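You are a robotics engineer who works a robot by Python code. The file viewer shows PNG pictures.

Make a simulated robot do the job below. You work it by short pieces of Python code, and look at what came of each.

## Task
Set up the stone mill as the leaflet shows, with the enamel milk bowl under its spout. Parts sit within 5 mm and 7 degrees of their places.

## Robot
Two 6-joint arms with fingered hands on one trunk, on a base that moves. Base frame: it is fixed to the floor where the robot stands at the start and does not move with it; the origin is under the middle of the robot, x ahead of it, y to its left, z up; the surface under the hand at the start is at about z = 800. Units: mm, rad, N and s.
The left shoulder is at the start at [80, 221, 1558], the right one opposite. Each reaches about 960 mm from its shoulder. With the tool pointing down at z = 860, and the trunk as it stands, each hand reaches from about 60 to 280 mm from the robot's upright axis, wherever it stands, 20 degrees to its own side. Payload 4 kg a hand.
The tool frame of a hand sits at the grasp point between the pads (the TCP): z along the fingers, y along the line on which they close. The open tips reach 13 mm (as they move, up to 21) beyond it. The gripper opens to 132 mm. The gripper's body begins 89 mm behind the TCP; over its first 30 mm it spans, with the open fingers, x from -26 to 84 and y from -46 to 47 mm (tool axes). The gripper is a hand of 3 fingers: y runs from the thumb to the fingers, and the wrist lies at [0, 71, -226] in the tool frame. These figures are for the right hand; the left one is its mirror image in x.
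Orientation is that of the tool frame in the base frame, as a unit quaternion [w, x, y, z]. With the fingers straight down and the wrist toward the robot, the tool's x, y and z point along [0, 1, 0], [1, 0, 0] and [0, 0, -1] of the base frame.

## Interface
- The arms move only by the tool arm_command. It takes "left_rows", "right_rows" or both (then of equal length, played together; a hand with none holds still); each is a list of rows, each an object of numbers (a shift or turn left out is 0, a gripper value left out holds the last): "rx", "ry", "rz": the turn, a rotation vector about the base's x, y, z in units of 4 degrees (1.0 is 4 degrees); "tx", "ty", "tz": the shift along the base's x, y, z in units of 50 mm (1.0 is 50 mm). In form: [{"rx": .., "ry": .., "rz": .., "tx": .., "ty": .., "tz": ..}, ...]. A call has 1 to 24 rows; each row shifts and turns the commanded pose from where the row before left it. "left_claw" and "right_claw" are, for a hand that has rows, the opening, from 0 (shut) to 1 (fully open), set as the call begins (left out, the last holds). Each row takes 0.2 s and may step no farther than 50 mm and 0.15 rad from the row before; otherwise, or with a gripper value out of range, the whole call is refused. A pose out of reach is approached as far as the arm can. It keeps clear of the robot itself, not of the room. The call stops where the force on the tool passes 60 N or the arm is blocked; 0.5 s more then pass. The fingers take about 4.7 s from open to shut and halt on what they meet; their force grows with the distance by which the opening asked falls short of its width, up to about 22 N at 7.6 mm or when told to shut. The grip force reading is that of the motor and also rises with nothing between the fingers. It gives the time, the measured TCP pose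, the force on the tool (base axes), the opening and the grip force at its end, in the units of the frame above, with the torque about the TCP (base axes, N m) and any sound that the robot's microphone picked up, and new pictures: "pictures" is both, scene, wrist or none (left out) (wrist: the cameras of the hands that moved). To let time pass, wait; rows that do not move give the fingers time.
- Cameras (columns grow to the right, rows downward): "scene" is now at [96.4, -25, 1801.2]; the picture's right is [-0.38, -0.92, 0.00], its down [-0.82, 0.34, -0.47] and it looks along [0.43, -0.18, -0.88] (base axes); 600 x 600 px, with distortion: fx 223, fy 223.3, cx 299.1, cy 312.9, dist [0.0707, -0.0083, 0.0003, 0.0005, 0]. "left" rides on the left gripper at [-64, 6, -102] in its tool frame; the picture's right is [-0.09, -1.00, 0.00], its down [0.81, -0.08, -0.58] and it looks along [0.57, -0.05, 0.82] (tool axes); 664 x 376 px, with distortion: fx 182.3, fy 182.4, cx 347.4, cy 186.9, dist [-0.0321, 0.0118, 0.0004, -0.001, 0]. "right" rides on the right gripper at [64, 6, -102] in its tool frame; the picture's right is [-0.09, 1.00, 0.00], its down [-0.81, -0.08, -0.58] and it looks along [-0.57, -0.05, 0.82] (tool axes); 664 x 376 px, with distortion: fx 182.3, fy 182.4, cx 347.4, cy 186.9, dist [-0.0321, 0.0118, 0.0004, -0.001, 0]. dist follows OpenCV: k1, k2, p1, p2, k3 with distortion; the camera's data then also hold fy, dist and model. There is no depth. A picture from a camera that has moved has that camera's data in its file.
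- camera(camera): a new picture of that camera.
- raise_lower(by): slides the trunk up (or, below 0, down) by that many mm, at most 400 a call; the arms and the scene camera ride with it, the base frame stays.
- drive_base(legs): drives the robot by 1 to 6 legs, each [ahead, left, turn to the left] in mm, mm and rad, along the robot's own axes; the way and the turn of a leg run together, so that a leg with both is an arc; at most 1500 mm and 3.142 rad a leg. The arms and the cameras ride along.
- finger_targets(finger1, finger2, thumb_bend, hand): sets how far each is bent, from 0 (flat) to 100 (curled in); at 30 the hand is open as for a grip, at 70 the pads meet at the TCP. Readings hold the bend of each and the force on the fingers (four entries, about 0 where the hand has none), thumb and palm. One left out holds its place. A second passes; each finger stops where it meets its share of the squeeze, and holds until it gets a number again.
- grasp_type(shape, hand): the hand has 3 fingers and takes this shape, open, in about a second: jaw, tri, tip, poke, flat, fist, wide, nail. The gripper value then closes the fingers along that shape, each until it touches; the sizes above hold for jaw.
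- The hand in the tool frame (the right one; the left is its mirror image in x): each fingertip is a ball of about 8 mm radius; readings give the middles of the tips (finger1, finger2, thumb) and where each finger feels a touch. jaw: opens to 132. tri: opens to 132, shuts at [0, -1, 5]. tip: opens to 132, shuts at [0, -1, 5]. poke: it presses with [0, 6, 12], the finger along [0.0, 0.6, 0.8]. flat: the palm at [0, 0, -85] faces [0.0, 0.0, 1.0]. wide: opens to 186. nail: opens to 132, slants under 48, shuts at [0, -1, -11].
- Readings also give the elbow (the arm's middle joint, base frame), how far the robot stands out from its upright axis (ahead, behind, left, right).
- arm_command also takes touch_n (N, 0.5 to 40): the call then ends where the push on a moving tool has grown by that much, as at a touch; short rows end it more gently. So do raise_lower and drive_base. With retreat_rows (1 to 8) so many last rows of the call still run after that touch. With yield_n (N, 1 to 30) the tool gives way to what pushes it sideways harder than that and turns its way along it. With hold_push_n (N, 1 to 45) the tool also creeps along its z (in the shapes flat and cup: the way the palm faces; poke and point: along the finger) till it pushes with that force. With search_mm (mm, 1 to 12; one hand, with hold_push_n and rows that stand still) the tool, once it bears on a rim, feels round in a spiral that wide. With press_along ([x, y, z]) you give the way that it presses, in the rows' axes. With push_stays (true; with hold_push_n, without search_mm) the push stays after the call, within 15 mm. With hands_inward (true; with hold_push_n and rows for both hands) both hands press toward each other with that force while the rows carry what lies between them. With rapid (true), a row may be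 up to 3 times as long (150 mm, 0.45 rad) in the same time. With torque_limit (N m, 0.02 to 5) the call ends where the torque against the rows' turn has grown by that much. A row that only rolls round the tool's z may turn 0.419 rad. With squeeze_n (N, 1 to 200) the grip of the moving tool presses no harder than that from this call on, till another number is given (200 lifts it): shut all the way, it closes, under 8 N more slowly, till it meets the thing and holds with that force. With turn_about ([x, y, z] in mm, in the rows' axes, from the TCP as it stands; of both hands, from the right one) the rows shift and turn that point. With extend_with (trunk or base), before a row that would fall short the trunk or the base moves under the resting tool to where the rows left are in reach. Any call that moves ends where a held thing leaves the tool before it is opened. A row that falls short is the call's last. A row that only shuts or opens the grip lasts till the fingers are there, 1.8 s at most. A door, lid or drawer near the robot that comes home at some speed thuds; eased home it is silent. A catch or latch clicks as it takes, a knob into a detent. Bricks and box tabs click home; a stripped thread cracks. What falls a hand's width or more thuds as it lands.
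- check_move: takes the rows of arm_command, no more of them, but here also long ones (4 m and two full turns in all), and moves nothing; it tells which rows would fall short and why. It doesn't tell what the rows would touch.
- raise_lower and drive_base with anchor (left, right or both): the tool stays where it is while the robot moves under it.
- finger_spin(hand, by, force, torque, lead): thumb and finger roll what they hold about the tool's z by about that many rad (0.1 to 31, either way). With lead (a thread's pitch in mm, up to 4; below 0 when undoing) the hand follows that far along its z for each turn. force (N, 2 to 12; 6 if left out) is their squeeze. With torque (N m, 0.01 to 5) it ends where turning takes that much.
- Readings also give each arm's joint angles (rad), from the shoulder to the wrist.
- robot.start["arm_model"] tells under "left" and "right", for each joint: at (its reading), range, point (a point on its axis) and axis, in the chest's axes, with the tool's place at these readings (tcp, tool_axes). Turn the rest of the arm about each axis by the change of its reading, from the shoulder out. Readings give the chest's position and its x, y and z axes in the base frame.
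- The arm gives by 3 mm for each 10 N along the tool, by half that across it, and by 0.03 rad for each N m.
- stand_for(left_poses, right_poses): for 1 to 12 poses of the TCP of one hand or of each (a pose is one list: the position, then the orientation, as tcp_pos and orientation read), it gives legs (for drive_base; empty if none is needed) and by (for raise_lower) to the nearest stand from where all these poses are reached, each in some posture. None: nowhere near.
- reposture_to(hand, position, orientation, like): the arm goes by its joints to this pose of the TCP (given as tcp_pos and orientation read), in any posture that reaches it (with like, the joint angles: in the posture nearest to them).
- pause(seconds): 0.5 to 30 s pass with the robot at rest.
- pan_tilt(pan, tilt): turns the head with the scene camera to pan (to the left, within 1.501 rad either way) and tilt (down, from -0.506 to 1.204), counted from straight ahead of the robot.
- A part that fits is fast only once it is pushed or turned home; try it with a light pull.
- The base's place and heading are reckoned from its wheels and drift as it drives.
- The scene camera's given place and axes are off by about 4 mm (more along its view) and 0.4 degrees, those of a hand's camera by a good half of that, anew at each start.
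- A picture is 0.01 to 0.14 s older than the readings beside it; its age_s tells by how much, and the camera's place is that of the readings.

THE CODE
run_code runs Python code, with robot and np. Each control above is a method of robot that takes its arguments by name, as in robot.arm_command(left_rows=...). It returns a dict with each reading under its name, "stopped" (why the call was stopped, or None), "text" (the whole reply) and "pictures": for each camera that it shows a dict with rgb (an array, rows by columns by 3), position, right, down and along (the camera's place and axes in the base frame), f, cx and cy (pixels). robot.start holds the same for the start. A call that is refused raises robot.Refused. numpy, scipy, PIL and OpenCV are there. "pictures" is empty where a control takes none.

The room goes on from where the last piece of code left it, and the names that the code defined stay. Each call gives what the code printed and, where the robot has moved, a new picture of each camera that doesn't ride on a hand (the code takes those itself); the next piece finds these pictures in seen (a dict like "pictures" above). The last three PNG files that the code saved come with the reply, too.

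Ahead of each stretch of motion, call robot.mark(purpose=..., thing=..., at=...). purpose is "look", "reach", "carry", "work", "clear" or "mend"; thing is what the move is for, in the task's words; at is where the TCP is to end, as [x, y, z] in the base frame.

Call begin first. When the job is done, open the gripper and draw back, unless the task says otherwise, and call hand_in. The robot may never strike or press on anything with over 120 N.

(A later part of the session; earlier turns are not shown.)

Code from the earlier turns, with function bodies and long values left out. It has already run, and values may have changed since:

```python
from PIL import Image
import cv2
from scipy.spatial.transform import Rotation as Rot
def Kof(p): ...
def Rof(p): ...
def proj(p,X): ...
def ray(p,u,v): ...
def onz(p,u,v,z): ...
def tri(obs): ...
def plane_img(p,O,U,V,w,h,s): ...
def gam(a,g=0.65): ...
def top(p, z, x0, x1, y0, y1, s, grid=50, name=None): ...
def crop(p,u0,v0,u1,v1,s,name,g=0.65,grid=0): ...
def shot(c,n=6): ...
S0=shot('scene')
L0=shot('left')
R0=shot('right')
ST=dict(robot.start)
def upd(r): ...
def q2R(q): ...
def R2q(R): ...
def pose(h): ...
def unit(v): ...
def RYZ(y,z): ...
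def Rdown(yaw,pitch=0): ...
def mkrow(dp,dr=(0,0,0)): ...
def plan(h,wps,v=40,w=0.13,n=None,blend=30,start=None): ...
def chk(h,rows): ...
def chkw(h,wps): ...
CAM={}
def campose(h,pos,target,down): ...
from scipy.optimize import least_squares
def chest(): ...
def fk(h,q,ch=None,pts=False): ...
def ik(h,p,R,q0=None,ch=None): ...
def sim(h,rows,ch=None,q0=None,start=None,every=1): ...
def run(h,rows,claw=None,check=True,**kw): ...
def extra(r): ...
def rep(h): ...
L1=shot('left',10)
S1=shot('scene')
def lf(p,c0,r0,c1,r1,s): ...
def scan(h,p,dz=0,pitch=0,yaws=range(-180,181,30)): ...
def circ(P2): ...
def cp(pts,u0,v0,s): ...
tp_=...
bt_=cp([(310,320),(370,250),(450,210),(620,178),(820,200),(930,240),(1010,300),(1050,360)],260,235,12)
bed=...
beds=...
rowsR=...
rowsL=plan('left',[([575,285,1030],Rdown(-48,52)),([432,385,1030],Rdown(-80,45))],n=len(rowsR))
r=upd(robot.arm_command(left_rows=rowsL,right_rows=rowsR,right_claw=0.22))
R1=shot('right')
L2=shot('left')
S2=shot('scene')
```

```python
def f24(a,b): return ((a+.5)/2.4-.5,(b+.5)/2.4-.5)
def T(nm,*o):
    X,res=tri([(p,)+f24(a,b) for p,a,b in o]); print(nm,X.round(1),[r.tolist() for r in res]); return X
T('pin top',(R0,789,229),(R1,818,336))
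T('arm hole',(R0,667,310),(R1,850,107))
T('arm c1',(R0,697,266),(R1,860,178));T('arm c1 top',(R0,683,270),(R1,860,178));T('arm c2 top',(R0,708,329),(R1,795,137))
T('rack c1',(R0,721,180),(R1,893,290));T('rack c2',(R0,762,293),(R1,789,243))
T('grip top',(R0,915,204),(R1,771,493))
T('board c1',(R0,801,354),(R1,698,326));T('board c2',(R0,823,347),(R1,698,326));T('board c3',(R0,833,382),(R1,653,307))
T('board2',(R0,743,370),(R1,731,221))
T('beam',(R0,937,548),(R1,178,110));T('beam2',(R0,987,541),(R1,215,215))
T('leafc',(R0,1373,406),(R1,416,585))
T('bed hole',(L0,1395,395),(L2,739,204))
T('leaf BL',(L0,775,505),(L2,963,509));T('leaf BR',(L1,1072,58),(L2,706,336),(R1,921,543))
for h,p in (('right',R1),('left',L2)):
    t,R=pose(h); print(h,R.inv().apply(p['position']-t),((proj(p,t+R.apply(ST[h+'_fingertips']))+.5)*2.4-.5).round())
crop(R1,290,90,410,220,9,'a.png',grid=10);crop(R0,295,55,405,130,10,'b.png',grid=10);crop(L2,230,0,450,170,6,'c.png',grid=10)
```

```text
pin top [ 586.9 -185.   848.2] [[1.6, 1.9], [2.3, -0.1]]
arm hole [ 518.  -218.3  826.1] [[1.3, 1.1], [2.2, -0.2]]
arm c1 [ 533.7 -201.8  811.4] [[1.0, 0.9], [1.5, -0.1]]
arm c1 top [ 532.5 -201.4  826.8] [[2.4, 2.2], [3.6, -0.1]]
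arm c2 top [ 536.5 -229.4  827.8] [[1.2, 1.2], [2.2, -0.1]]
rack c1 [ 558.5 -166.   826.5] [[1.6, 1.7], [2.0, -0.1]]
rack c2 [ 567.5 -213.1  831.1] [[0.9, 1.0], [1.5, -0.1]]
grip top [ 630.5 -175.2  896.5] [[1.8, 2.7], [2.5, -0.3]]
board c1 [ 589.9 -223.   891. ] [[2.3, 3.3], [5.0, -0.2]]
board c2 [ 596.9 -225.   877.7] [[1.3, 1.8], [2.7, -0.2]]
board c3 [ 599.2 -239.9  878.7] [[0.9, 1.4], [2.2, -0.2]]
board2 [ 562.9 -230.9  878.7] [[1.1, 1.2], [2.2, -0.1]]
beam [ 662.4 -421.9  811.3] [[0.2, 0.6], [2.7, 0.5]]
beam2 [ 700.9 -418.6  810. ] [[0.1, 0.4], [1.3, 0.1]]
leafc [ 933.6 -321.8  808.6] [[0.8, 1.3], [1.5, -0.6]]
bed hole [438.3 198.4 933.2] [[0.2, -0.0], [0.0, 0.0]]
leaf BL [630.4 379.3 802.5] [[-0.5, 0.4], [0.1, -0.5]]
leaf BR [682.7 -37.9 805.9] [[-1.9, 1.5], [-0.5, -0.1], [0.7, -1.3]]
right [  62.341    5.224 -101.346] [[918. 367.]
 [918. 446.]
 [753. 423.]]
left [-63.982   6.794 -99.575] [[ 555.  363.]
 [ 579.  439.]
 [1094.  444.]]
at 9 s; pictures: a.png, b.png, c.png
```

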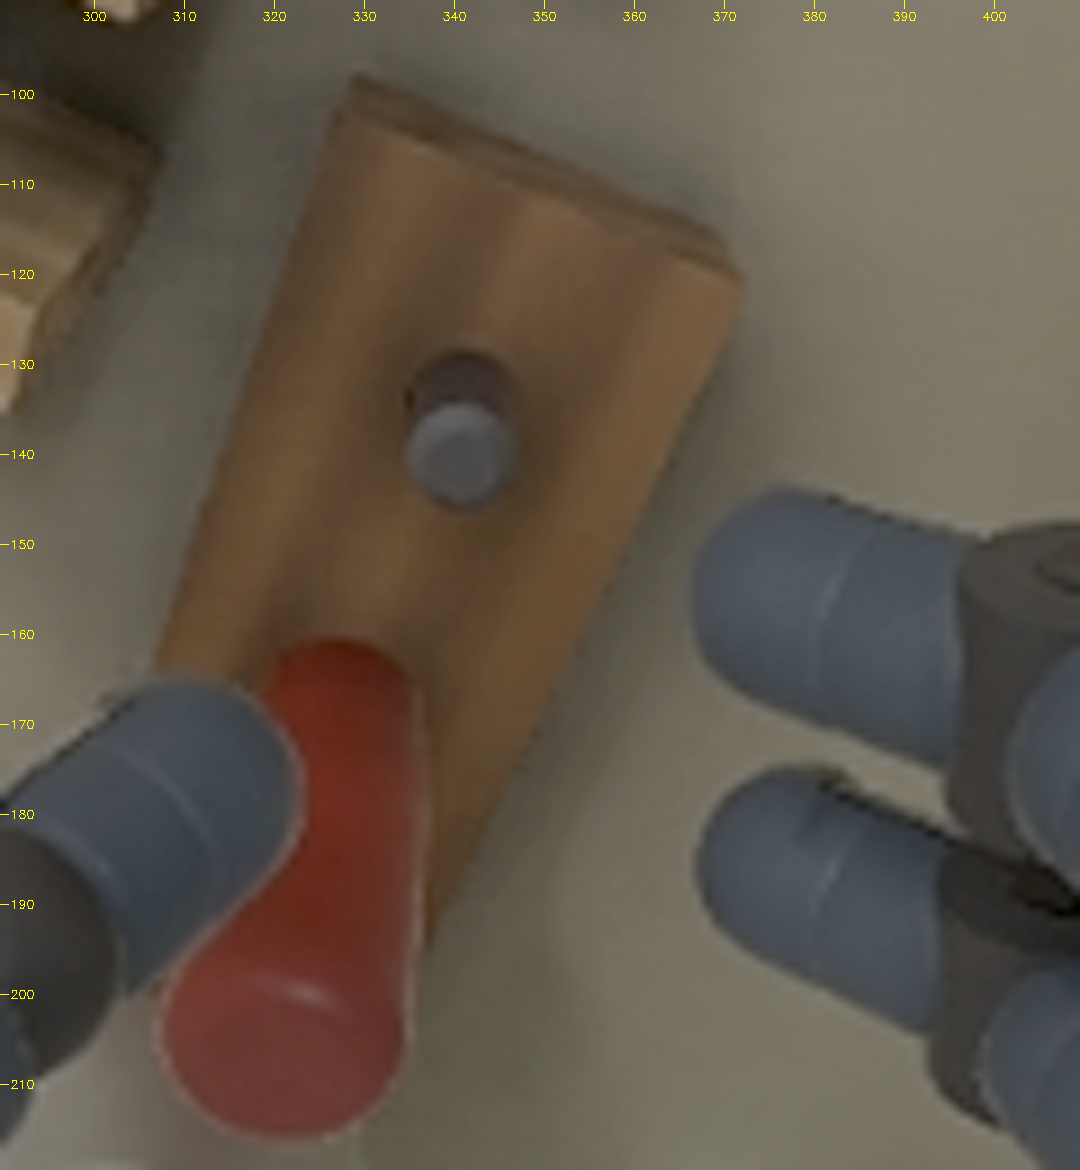

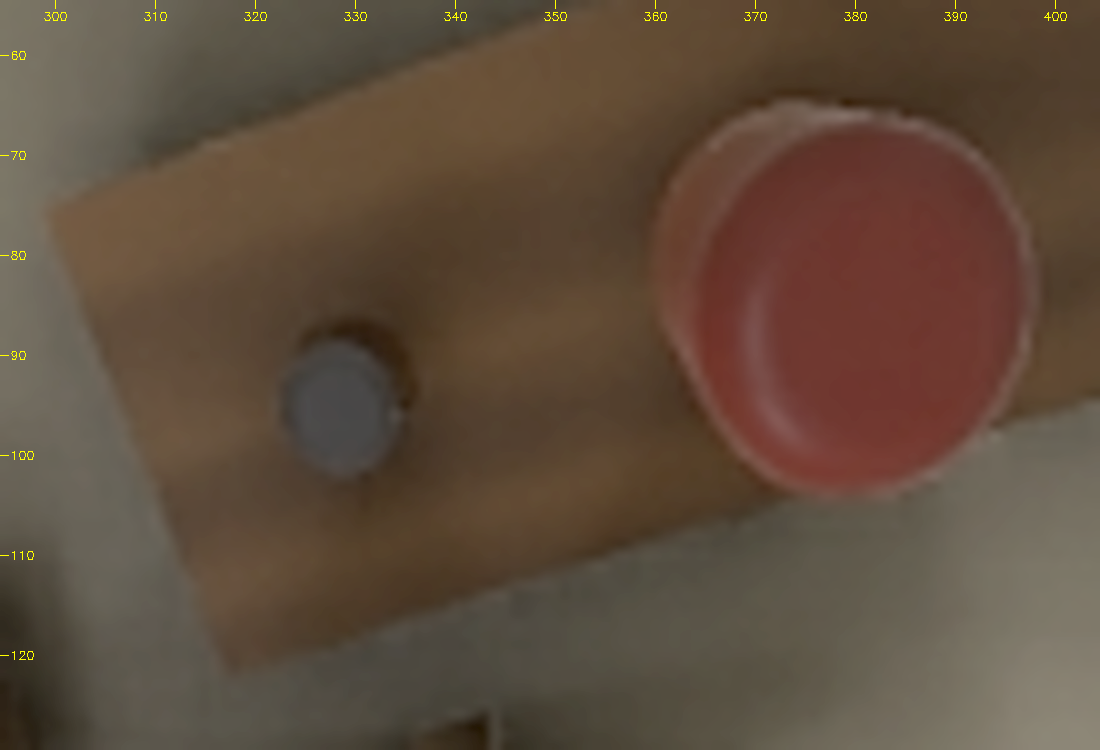

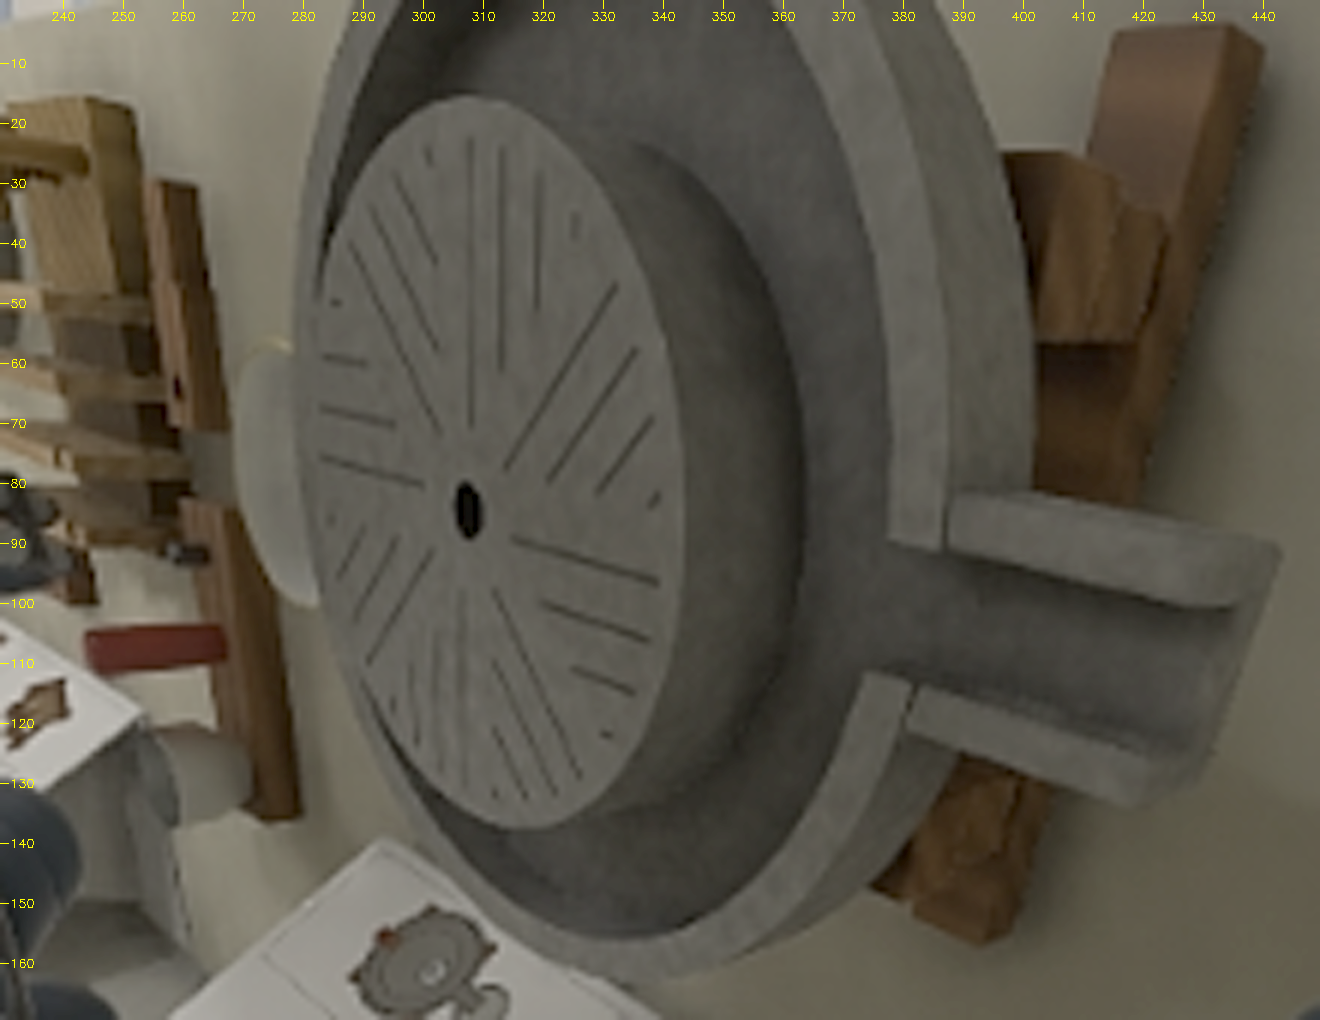

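```python
def tile(items,name,s=10,hw=22,cols=4,marks=None):
    ims=[]
    for k,(p,u,v) in enumerate(items):
        u0=int(round(u))-hw; v0=int(round(v))-hw
        a=np.pad(p['rgb'],((100,100),(100,100),(0,0)))[v0+100:v0+100+2*hw,u0+100:u0+100+2*hw].astype(float)
        a=np.clip((a-a.min())/(a.max()-a.min()+1)*255,0,255).astype(np.uint8)
        im=gam(cv2.resize(a,None,fx=s,fy=s,interpolation=cv2.INTER_CUBIC),0.8).copy()
        for uu in range((u0//5+1)*5,u0+2*hw,5):
            c=int((uu-u0+.5)*s); cv2.line(im,(c,0),(c,6),(255,255,0),1); cv2.putText(im,str(uu),(c-12,17),0,0.38,(255,255,0),1)
            for vv in range((v0//5+1)*5,v0+2*hw,5): cv2.circle(im,(c,int((vv-v0+.5)*s)),1,(0,255,255),-1)
        for vv in range((v0//5+1)*5,v0+2*hw,5):
            r=int((vv-v0+.5)*s); cv2.putText(im,str(vv),(2,r+4),0,0.38,(255,255,0),1)
        cv2.drawMarker(im,(int((u-u0+.5)*s),int((v-v0+.5)*s)),(255,0,0),0,10,1)
        if marks is not None and marks[k] is not None:
            for a_,b_ in marks[k]: cv2.circle(im,(int((a_-u0+.5)*s),int((b_-v0+.5)*s)),1,(0,255,0),-1)
        ims.append(im)
    while len(ims)%cols: ims.append(0*ims[0])
    Image.fromarray(np.vstack([np.hstack(ims[i:i+cols]) for i in range(0,len(ims),cols)])).save(name)
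def ballout(p,X,r=8,n=40):
    d=X-p['position'];D=np.linalg.norm(d);d/=D;a=unit(np.cross(d,[1,.3,.2]));b=np.cross(d,a)
    th=np.linspace(0,2*np.pi,n,endpoint=False);rr=r*D/np.sqrt(D*D-r*r)
    return proj(p,X+rr*(np.outer(np.cos(th),a)+np.outer(np.sin(th),b)))
NOM={'right':(np.array([64,6,-102.]),CAM['right'][1]),'left':(np.array([-64,6,-102.]),CAM['left'][1])}
def toolcam(p,h):
    q=dict(p);q['position']=NOM[h][0].copy();q['right'],q['down'],q['along']=NOM[h][1].T;return q
it=[];mk=[]
for p,h,tips in [(R1,'right',[(12,22.7,4.6),(-12,22.7,4.6),(0,-23.4,4.1)]),(R0,'right',[(12,74,4.8),(-12,74,4.8),(0,-75,4.2)]),(L2,'left',[(-12,74,4.8),(12,74,4.8),(0,-75,4.2)])]:
    q=toolcam(p,h)
    for t in tips:
        t=np.array(t,float);it.append((p,*proj(q,t)));mk.append(ballout(q,t));print(it[-1][1:])
tile(it,'a.png',cols=3,marks=mk,s=10,hw=22)
r=robot.camera(camera='right');print(r.keys(),r['text'])
```

```text
(np.float64(381.0470175592745), np.float64(155.4916392775501))
(np.float64(380.6487858652144), np.float64(186.22755922266208))
(np.float64(313.457135078652), np.float64(177.44029128979744))
(np.float64(462.26265001133413), np.float64(148.83269940418344))
(np.float64(453.32087929156233), np.float64(180.58130632630554))
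(np.float64(241.78427890719547), np.float64(183.18000488271392))
(np.float64(231.6306363375831), np.float64(148.3864139602488))
(np.float64(240.74727051049018), np.float64(180.25652747814556))
(np.float64(452.32426911496856), np.float64(182.67358261996225))
dict_keys(['stopped', 'text', 'taken', 'pictures']) taken
at 9 s; pictures: a.png
```

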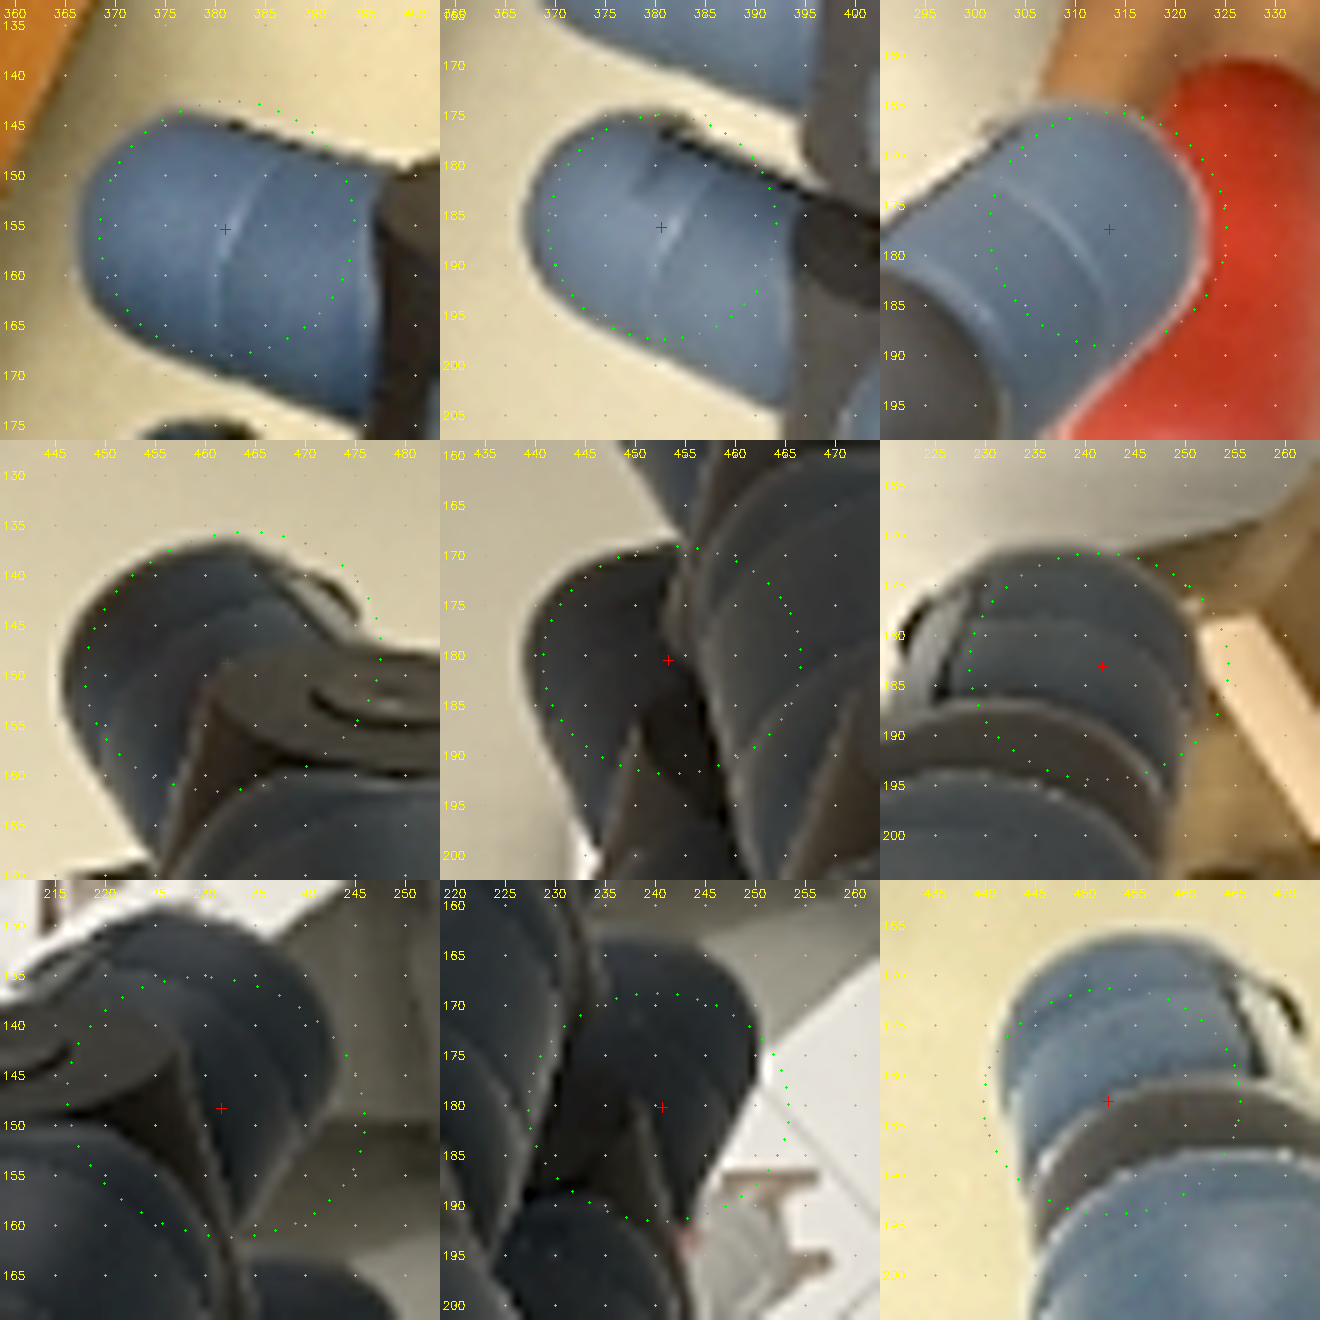

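```python
PIC={'L0':(L0,'left'),'L1':(L1,'left'),'L2':(L2,'left'),'R0':(R0,'right'),'R1':(R1,'right'),'S0':(S0,'scene')}
TIPS=[('right',(12,22.7,4.6),(378.5,155.9)),('right',(-12,22.7,4.6),(378.1,186.1)),('right',(0,-23.4,4.1),(311.3,176.9)),
('right',(12,74,4.8),(459.8,149.4)),('right',(-12,74,4.8),(451.2,180.9)),('right',(0,-75,4.2),(238.7,183.0)),
('left',(-12,74,4.8),(229.0,142.0)),('left',(12,74,4.8),(238.4,174.8)),('left',(0,-75,4.2),(453.8,177.2))]
OBS={'pin':[('R0',328.6,95.2),('R1',340.6,140.2)],
'armhole':[('R0',*f24(667,310)),('R1',*f24(850,107)),('S0',304.8,321.4),('L2',259.2,63.6)],
'rack1':[('R0',299.5,75.2),('R1',372.5,121.5)],
'rack2':[('R0',317.5,122.3),('R1',327.7,101.8)],
'grip':[('R0',381,85),('R1',321,205.3),('L2',244.3,108)],
'bd3':[('R0',*f24(833,382)),('R1',*f24(653,307))],
'bd2':[('R0',*f24(743,370)),('R1',*f24(731,221))],
'beam':[('R0',*f24(937,548)),('R1',*f24(178,110))],'beam2':[('R0',*f24(987,541)),('R1',*f24(215,215))],
'leafc':[('R0',*f24(1373,406)),('R1',*f24(416,585))],
'hole':[('L0',*f24(1395,395)),('L2',307.6,84.6),('S0',213.9,362.9)],
'BL':[('L0',*f24(775,505)),('L2',*f24(963,509))],
'BR':[('L1',*f24(1072,58)),('L2',293.5,139.2),('R1',*f24(921,543)),('S0',258.6,308.5)],
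'ring':[('S0',350.4,268.6),('R0',*f24(980,668))],
'foot1':[('L0',400.3,12),('L1',560.8,128.2),('R1',*f24(1243,556))][:2],
'foot2':[('L0',398,49),('L1',561,157.3)],
}
def apply(p,d,e=None):
    q=dict(p);R=Rof(p).T; pos=p['position']+R@d[:3]; R=R@cv2.Rodrigues(d[3:]*1.)[0]
    if e is not None: pos=pos+e[:3]; R=cv2.Rodrigues(e[3:]*1.)[0]@R
    q['position']=pos;q['right'],q['down'],q['along']=R.T;return q
MOUNT={};PN={};PT={};KNOWN={}
def BA(verbose=True):
    cams=['left','right','scene'];pn=list(PIC);on=list(OBS)
    X0=[tri([(PIC[a][0],u,v) for a,u,v in OBS[o]])[0] for o in on]
    sm={'left':np.r_[[2.5]*3,[.0045]*3],'right':np.r_[[2.5]*3,[.0045]*3],'scene':np.r_[4,4,6,[.007]*3]};sp=np.r_[[1.]*3,[.002]*3]
    def un(x):
        M={c:x[6*i:6*i+6]*sm[c] for i,c in enumerate(cams)};E={a:x[18+6*i:24+6*i]*sp for i,a in enumerate(pn)}
        return M,E,dict(zip(on,x[18+6*len(pn):].reshape(-1,3)))
    def f(x):
        M,E,X=un(x);Q={a:apply(PIC[a][0],M[PIC[a][1]],E[a]) for a in pn};r=[x[:18+6*len(pn)]]
        TC={h:apply(toolcam(R0,h),M[h]) for h in ('left','right')}
        for h,t,uv in TIPS: r.append((proj(TC[h],np.array(t,float))-uv)/.7)
        for o in on:
            for a,u,v in OBS[o]: r.append((proj(Q[a],X[o])-[u,v])/.5)
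        for o,(k,s) in KNOWN.items(): r.append((X[o]-k)/s)
        return np.concatenate(r)
    s=least_squares(f,np.r_[np.zeros(18+6*len(pn)),np.ravel(X0)],loss='soft_l1',f_scale=2)
    M,E,X=un(s.x);MOUNT.update(M);PN.update(E);PT.update(X)
    if verbose:
        for c in cams: print(c,M[c][:3].round(1),np.degrees(M[c][3:]).round(2))
        for a in pn: print(a,E[a][:3].round(1),end='; ')
        print()
        for o in on: print(o,X[o].round(1),[(a,(proj(C(a),X[o])-[u,v]).round(1).tolist()) for a,u,v in OBS[o]])
def C(a): return apply(PIC[a][0],MOUNT[PIC[a][1]],PN.get(a))
def snap(nm,c,n=6):
    PIC_ALL[nm]=(shot(c,n),c); return apply(PIC_ALL[nm][0],MOUNT[c])
PIC_ALL={}
BA()
top(C('R0'),828,400,780,-420,-100,3.5,50,'c.png')
top(C('L2'),PT['hole'][2],280,620,50,480,3,50,'b.png')
```

```text
left [0.  3.1 2.4] [-0.18  0.04 -0.15]
right [1.1 0.4 0.3] [ 0.18  0.24 -0.12]
scene [-2.2  1.5 -3. ] [-0.3  -0.46  0.2 ]
L0 [0.7 0.5 0.1]; L1 [ 0.6 -0.1  0.1]; L2 [-0.4 -0.5 -0.6]; R0 [-0.1 -0.4  0. ]; R1 [-0.7  0.2  0.3]; S0 [-0.1  0.2  0. ]; 
pin [ 587.3 -184.1  846. ] [('R0', [0.2, 0.2]), ('R1', [0.3, -0.0])]
armhole [ 516.8 -218.5  820.5] [('R0', [0.2, -0.2]), ('R1', [0.0, -0.2]), ('S0', [-0.0, 0.0]), ('L2', [-0.3, 0.3])]
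rack1 [ 558.1 -165.1  827. ] [('R0', [-0.1, -0.1]), ('R1', [-0.2, 0.0])]
rack2 [ 568.2 -213.   829.3] [('R0', [-0.2, -0.2]), ('R1', [-0.3, 0.0])]
grip [ 630.9 -174.3  895.9] [('R0', [0.1, 0.4]), ('R1', [0.4, 0.2]), ('L2', [0.5, 0.1])]
bd3 [ 600.  -239.9  876.1] [('R0', [0.0, 0.0]), ('R1', [0.0, -0.0])]
bd2 [ 563.1 -230.9  875.9] [('R0', [-0.2, -0.2]), ('R1', [-0.2, 0.0])]
beam [ 665.9 -426.9  805.5] [('R0', [0.1, 0.3]), ('R1', [0.1, -0.0])]
beam2 [ 704.7 -421.9  804.7] [('R0', [-0.1, -0.3]), ('R1', [-0.1, 0.0])]
leafc [ 937.5 -320.7  806.1] [('R0', [0.0, 0.1]), ('R1', [0.1, -0.0])]
hole [441.3 202.2 934.7] [('L0', [-0.0, -0.0]), ('L2', [-0.1, -0.0]), ('S0', [-0.2, 0.1])]
BL [629.8 381.7 805.9] [('L0', [-0.2, 0.2]), ('L2', [0.1, -0.4])]
BR [682.9 -34.2 805.4] [('L1', [-0.2, 0.0]), ('L2', [0.0, -0.6]), ('R1', [0.1, -0.0]), ('S0', [0.0, -0.3])]
ring [ 709.2 -571.8  827.2] [('S0', [0.0, 0.2]), ('R0', [0.1, 0.0])]
foot1 [560.1 117.3 809. ] [('L0', [-0.0, 0.0]), ('L1', [0.0, -0.0])]
foot2 [556.7 145.8 815.6] [('L0', [-0.0, 0.0]), ('L1', [0.0, -0.0])]
at 9 s; pictures: c.png, b.png
```

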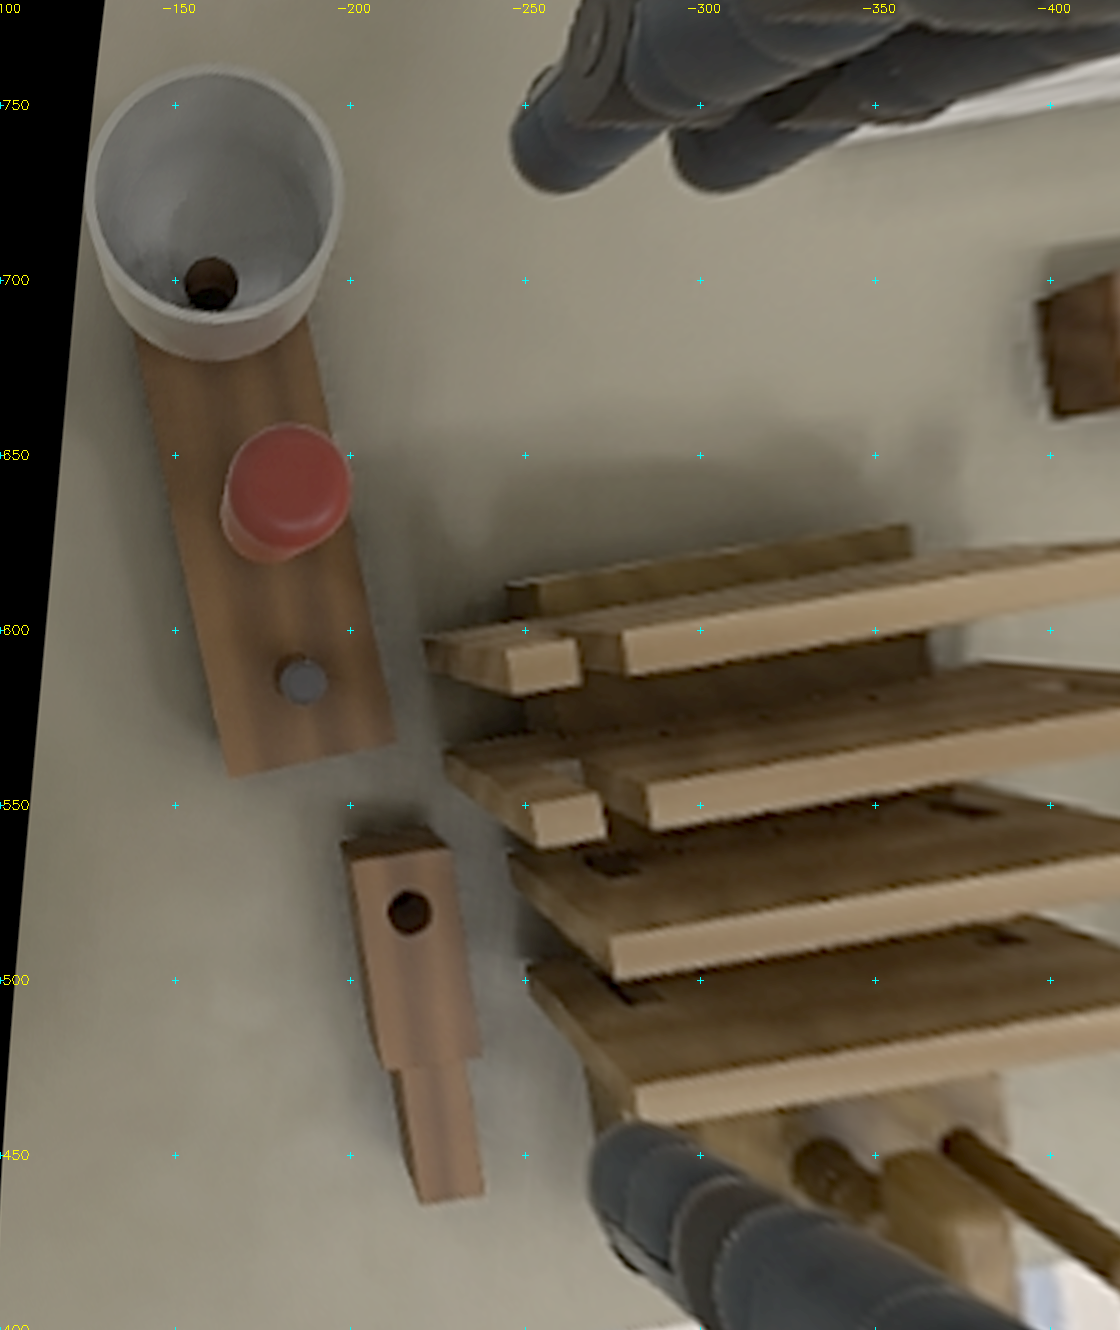

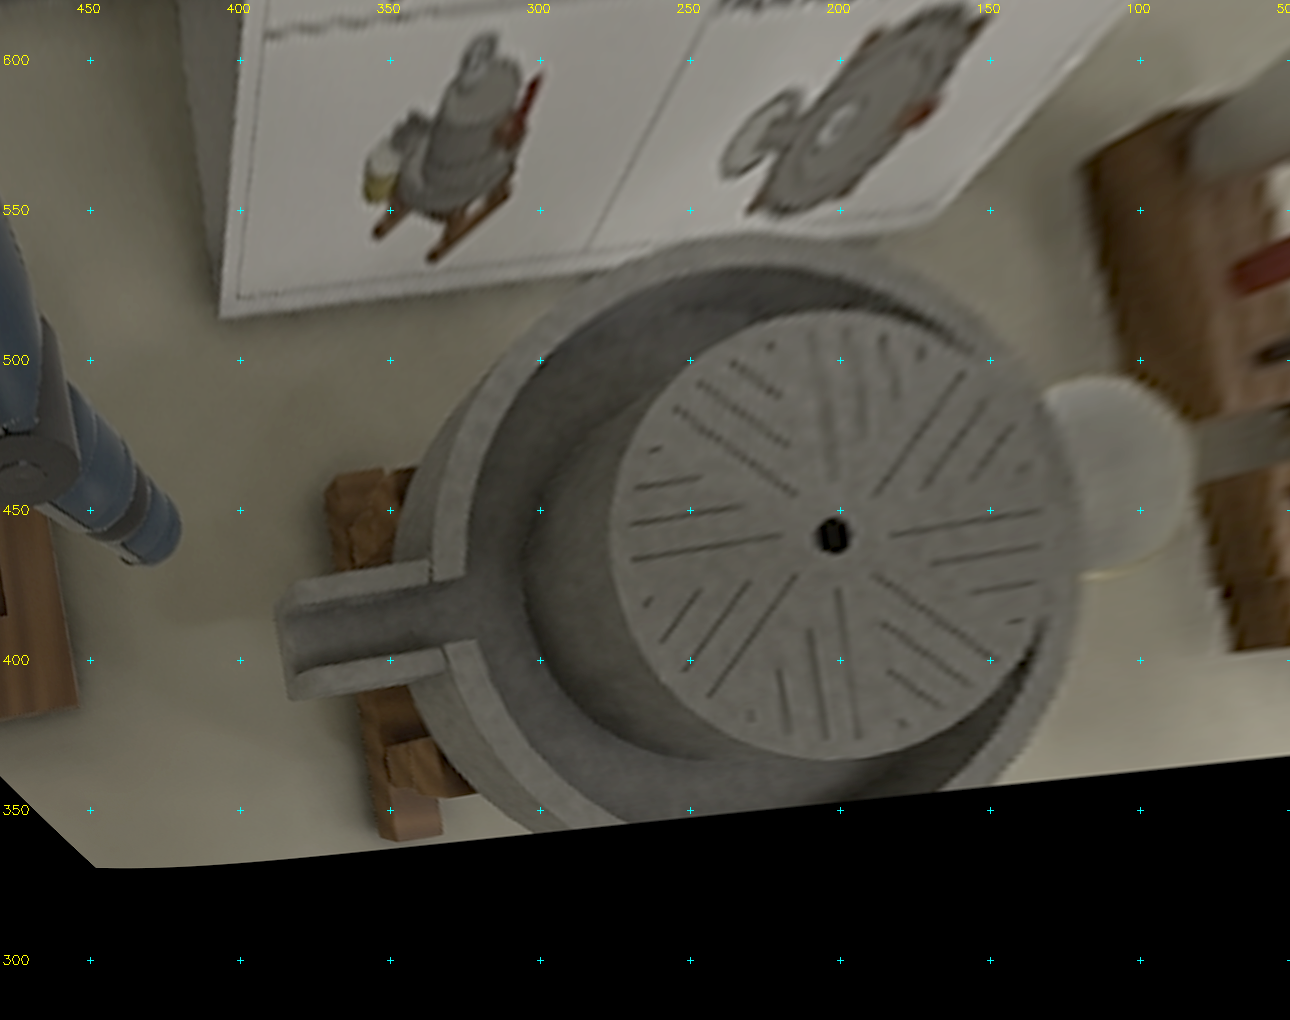

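```python
def toolof(p,h):
    R=Rof(p).T@NOM[h][1].T; return p['position']-R@NOM[h][0],Rot.from_matrix(R)
t1,Rt1=toolof(apply(R1,np.zeros(6),PN['R1']),'right');print(t1,toolof(R1,'right')[0],pose('right')[0])
tg=np.array([587.3,-184.1,844.5])
robot.mark(purpose='reach',thing='pivot pin of the stone mill',at=tg.tolist())
rows=plan('right',[(tg+[0,0,45],Rdown(137)),(tg,None)],v=18,blend=8,start=(t1,Rt1))
run('right',rows)
R2=snap('R2','right');crop(R2,250,90,450,260,7,'a.png',grid=10);print(toolof(PIC_ALL['R2'][0],'right')[0],proj(R2,PT['pin']))
L2b=snap('L2b','left');crop(L2b,220,60,290,130,12,'b.png',grid=10)
```

```text
[ 584.308 -180.98   917.367] [ 585.083 -181.269  917.08 ] [ 583.4 -181.7  917.8]
t 10.8 stop: None right [ 586.4 -185.4  844.7] y [-0.727  0.686 -0.   ] z [-0.003 -0.003 -1.   ] 
  F [0.6, -0.4, -0.4] T [0.02, 0.01, -0.02] w 28.1 gf 0.0 ff [0.1, 0.0, 0.0, 0.0, 0.0, 0.0] 
  q [-0.183, 0.295, 0.0, 0.97, -0.703, -0.935, -1.869] tips [[12.4, 22.6, 5.1], [-12.4, 22.9, 4.3], [0.0, -23.7, 4.0]] chest [3.1, 1.1, 1556.8]
[ 586.745 -185.502  843.725] [345.911 181.534]
at 11 s; pictures: scene, a.png, b.png
```

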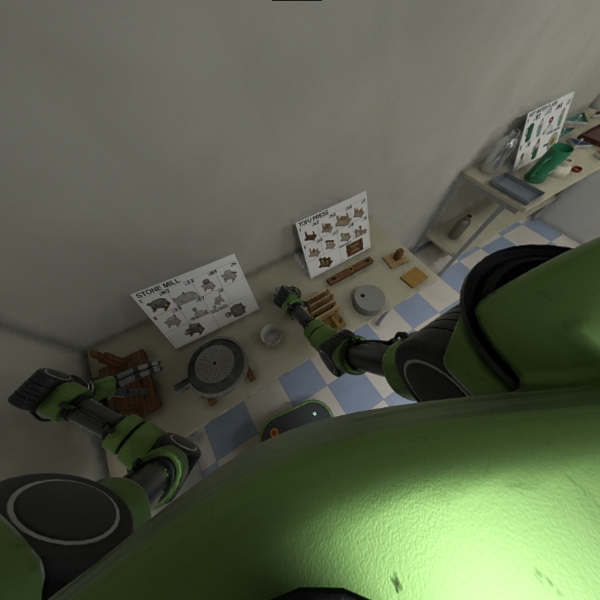

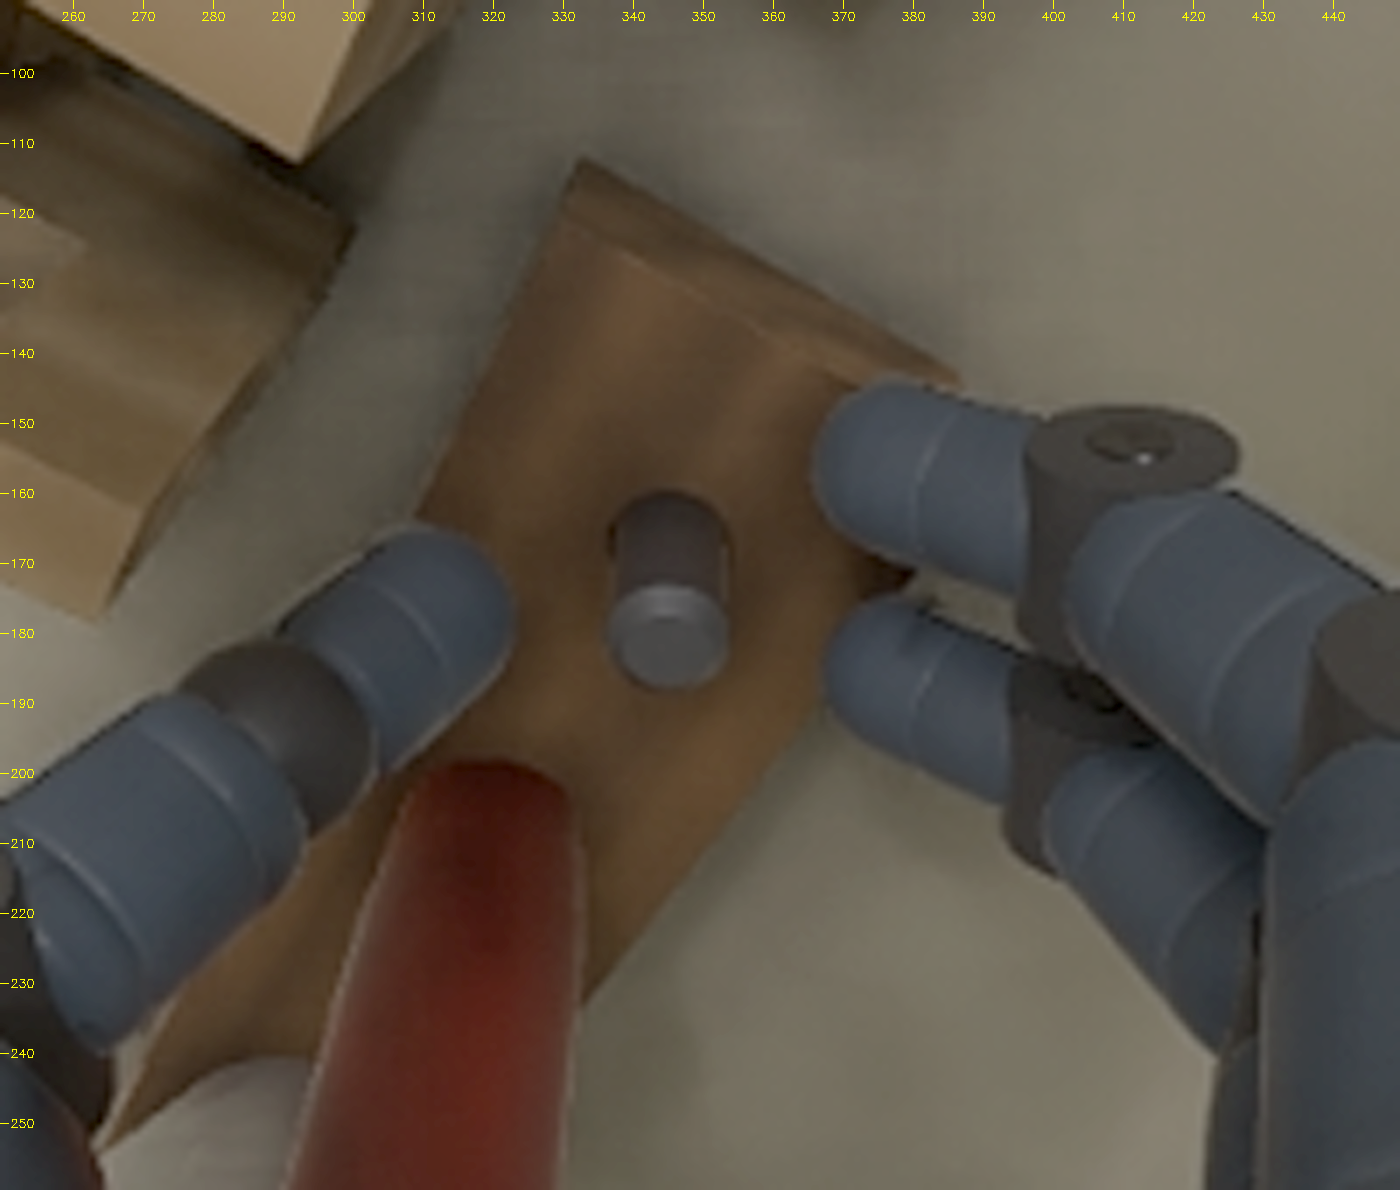

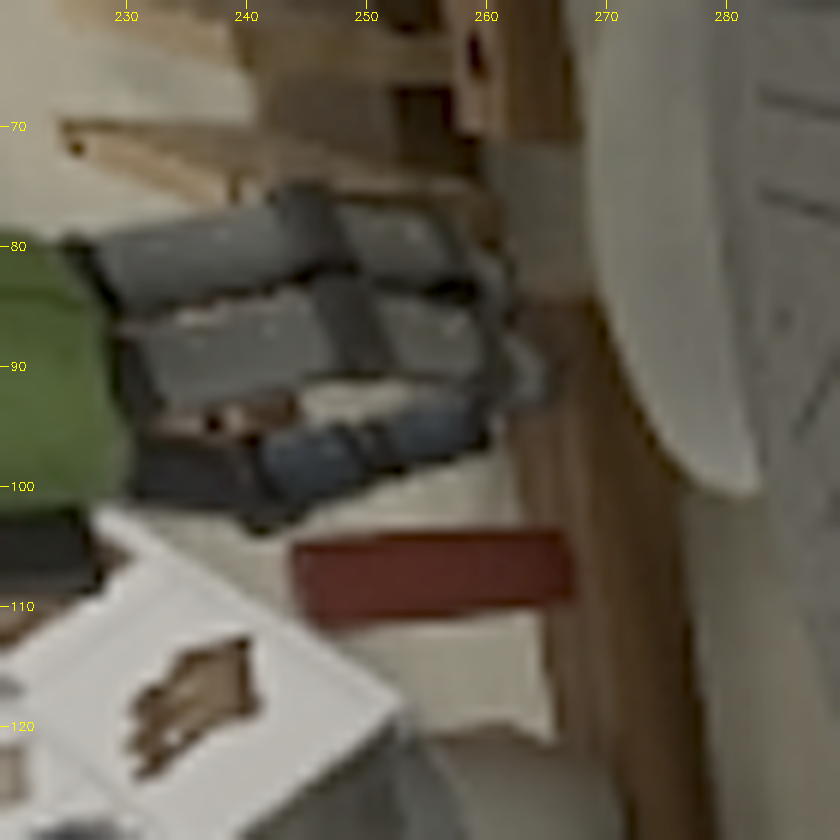

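```python
def intool(p,h,u,v,z):
    q=apply(toolcam(p,h),MOUNT[h]); return onz(q,u,v,z)
print(intool(R2,'right',345.2,181.6,-2))
robot.mark(purpose='reach',thing='pivot pin of the stone mill',at=[589,-185,844])
p,R=pose('right');d=R.apply([-1.2,-2.0,0])
run('right',[mkrow(d/2),mkrow(d/2)]+[mkrow([0,0,0])]*5,claw=0,squeeze_n=14)
R3=snap('R3','right');crop(R3,250,90,450,260,7,'a.png',grid=10)
```

```text
[-1.576  0.054 -2.   ]
  >> left_mean force: [-0.06, 0.29, -0.13]
  >> right_mean force: [0.36, -0.17, 0.33]
  >> right_touch: [[6.5, 7.2, -1.3], [-6.2, 8.2, -0.9], [0.7, 2.2, 1.4]]
t 12.5 stop: None right [ 587.3 -186.1  843.1] y [-0.727  0.686 -0.   ] z [-0.003 -0.003 -1.   ] 
  F [1.0, -0.4, 0.3] T [-0.02, -0.02, -0.01] w 0.0 gf 14.0 ff [8.7, 8.0, 0.0, 0.0, 8.3, 0.0] 
  q [-0.182, 0.304, 0.0, 0.953, -0.707, -0.93, -1.864] tips [[12.0, 4.6, 2.7], [-11.6, 3.6, 2.1], [-0.9, -2.5, 1.3]] chest [3.4, 1.1, 1556.8]
at 13 s; pictures: scene, a.png
```

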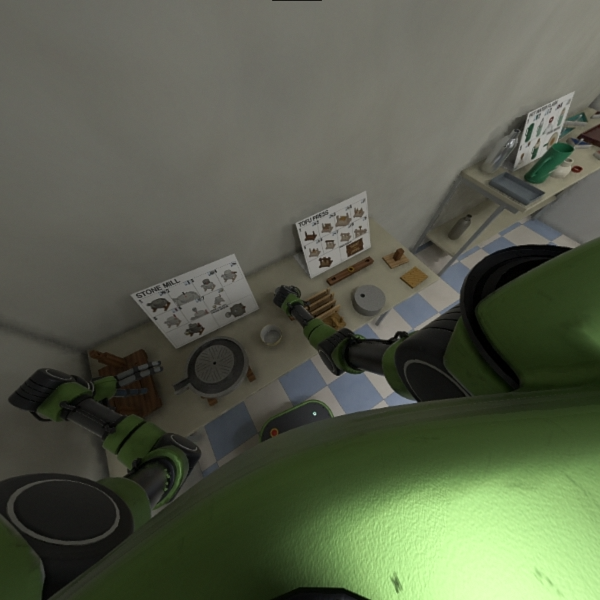

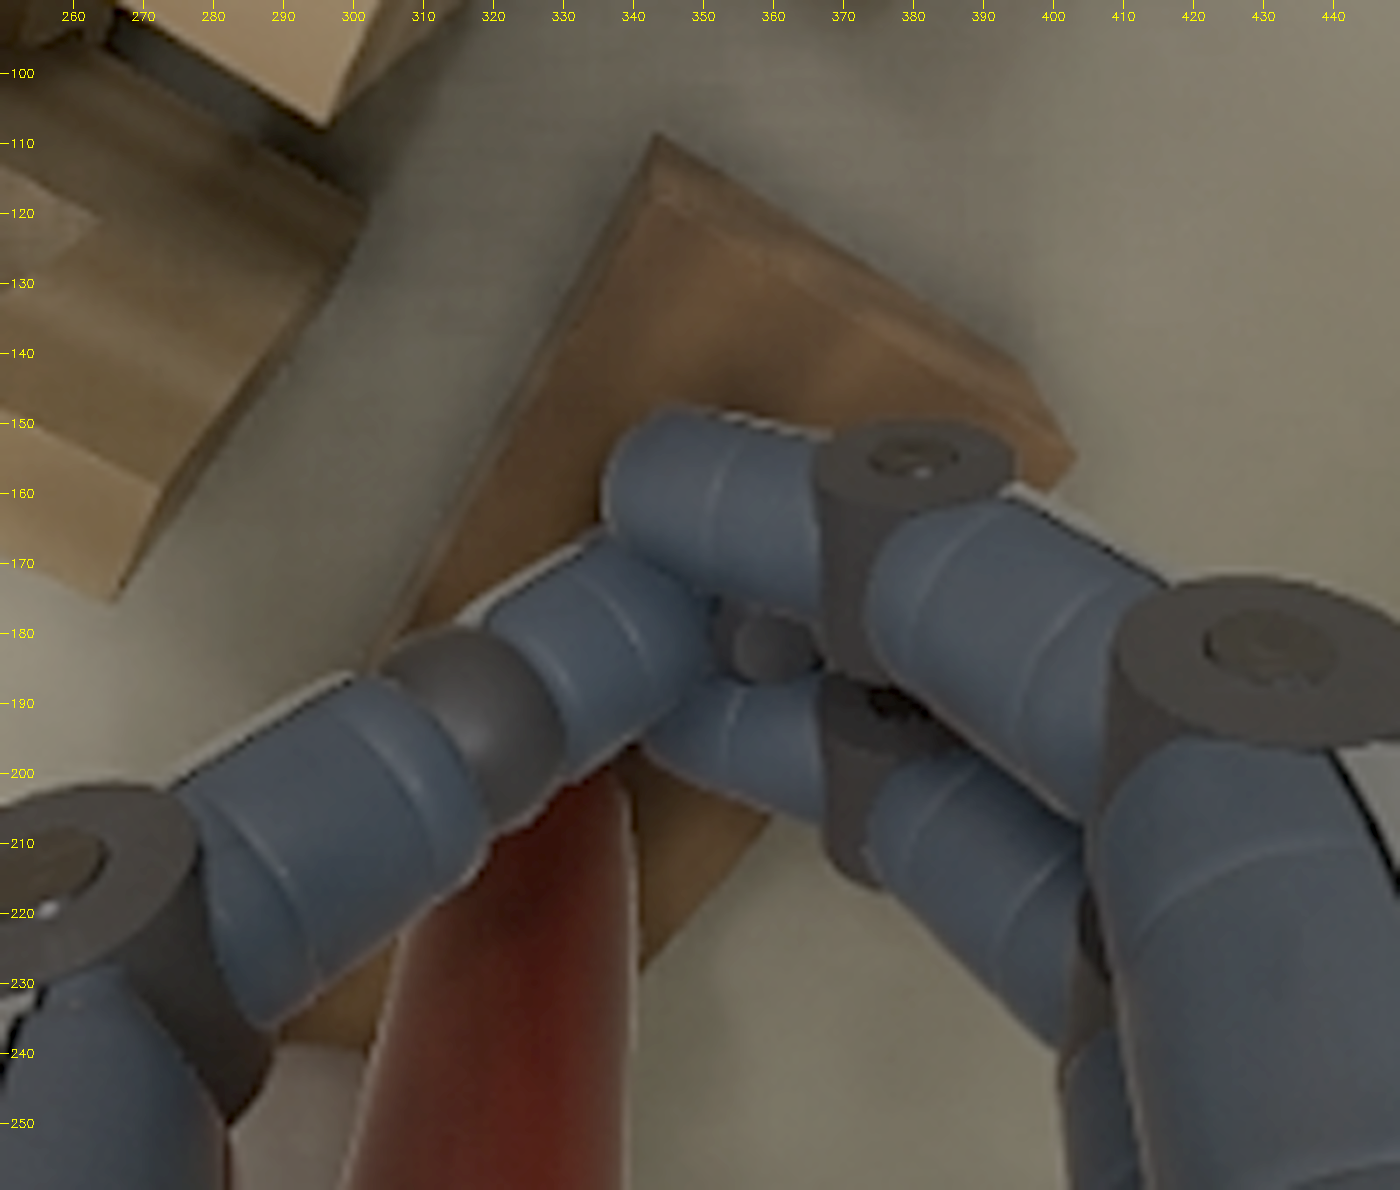

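```python
robot.mark(purpose='carry',thing='pivot pin of the stone mill',at=[441,202,985])
run('right',[mkrow([0,0,3]),mkrow([0,0,5]),mkrow([0,0,4])],squeeze_n=9)
R4=snap('R4','right');crop(R4,250,90,450,260,7,'a.png',grid=10)
L2b=snap('L2b','left');crop(L2b,220,60,290,140,12,'b.png',grid=10)
```

```text
>> right_touch: [[5.8, 7.9, -0.5], [-5.8, 8.6, 0.0], [0.2, 2.2, 2.8]]
t 13.6 stop: None right [ 587.2 -186.1  855.4] y [-0.727  0.686 -0.001] z [-0.001 -0.003 -1.   ] 
  F [0.4, -0.5, -1.3] T [-0.03, -0.02, 0.0] w 0.0 gf 9.0 ff [7.8, 8.0, 0.0, 0.1, 5.9, 0.0] 
  q [-0.182, 0.284, 0.0, 1.021, -0.686, -0.967, -1.901] tips [[12.1, 4.7, 4.5], [-11.9, 3.8, 4.3], [0.1, -3.3, 2.5]] chest [3.1, 1.1, 1556.8]
at 14 s; pictures: scene, a.png, b.png
```

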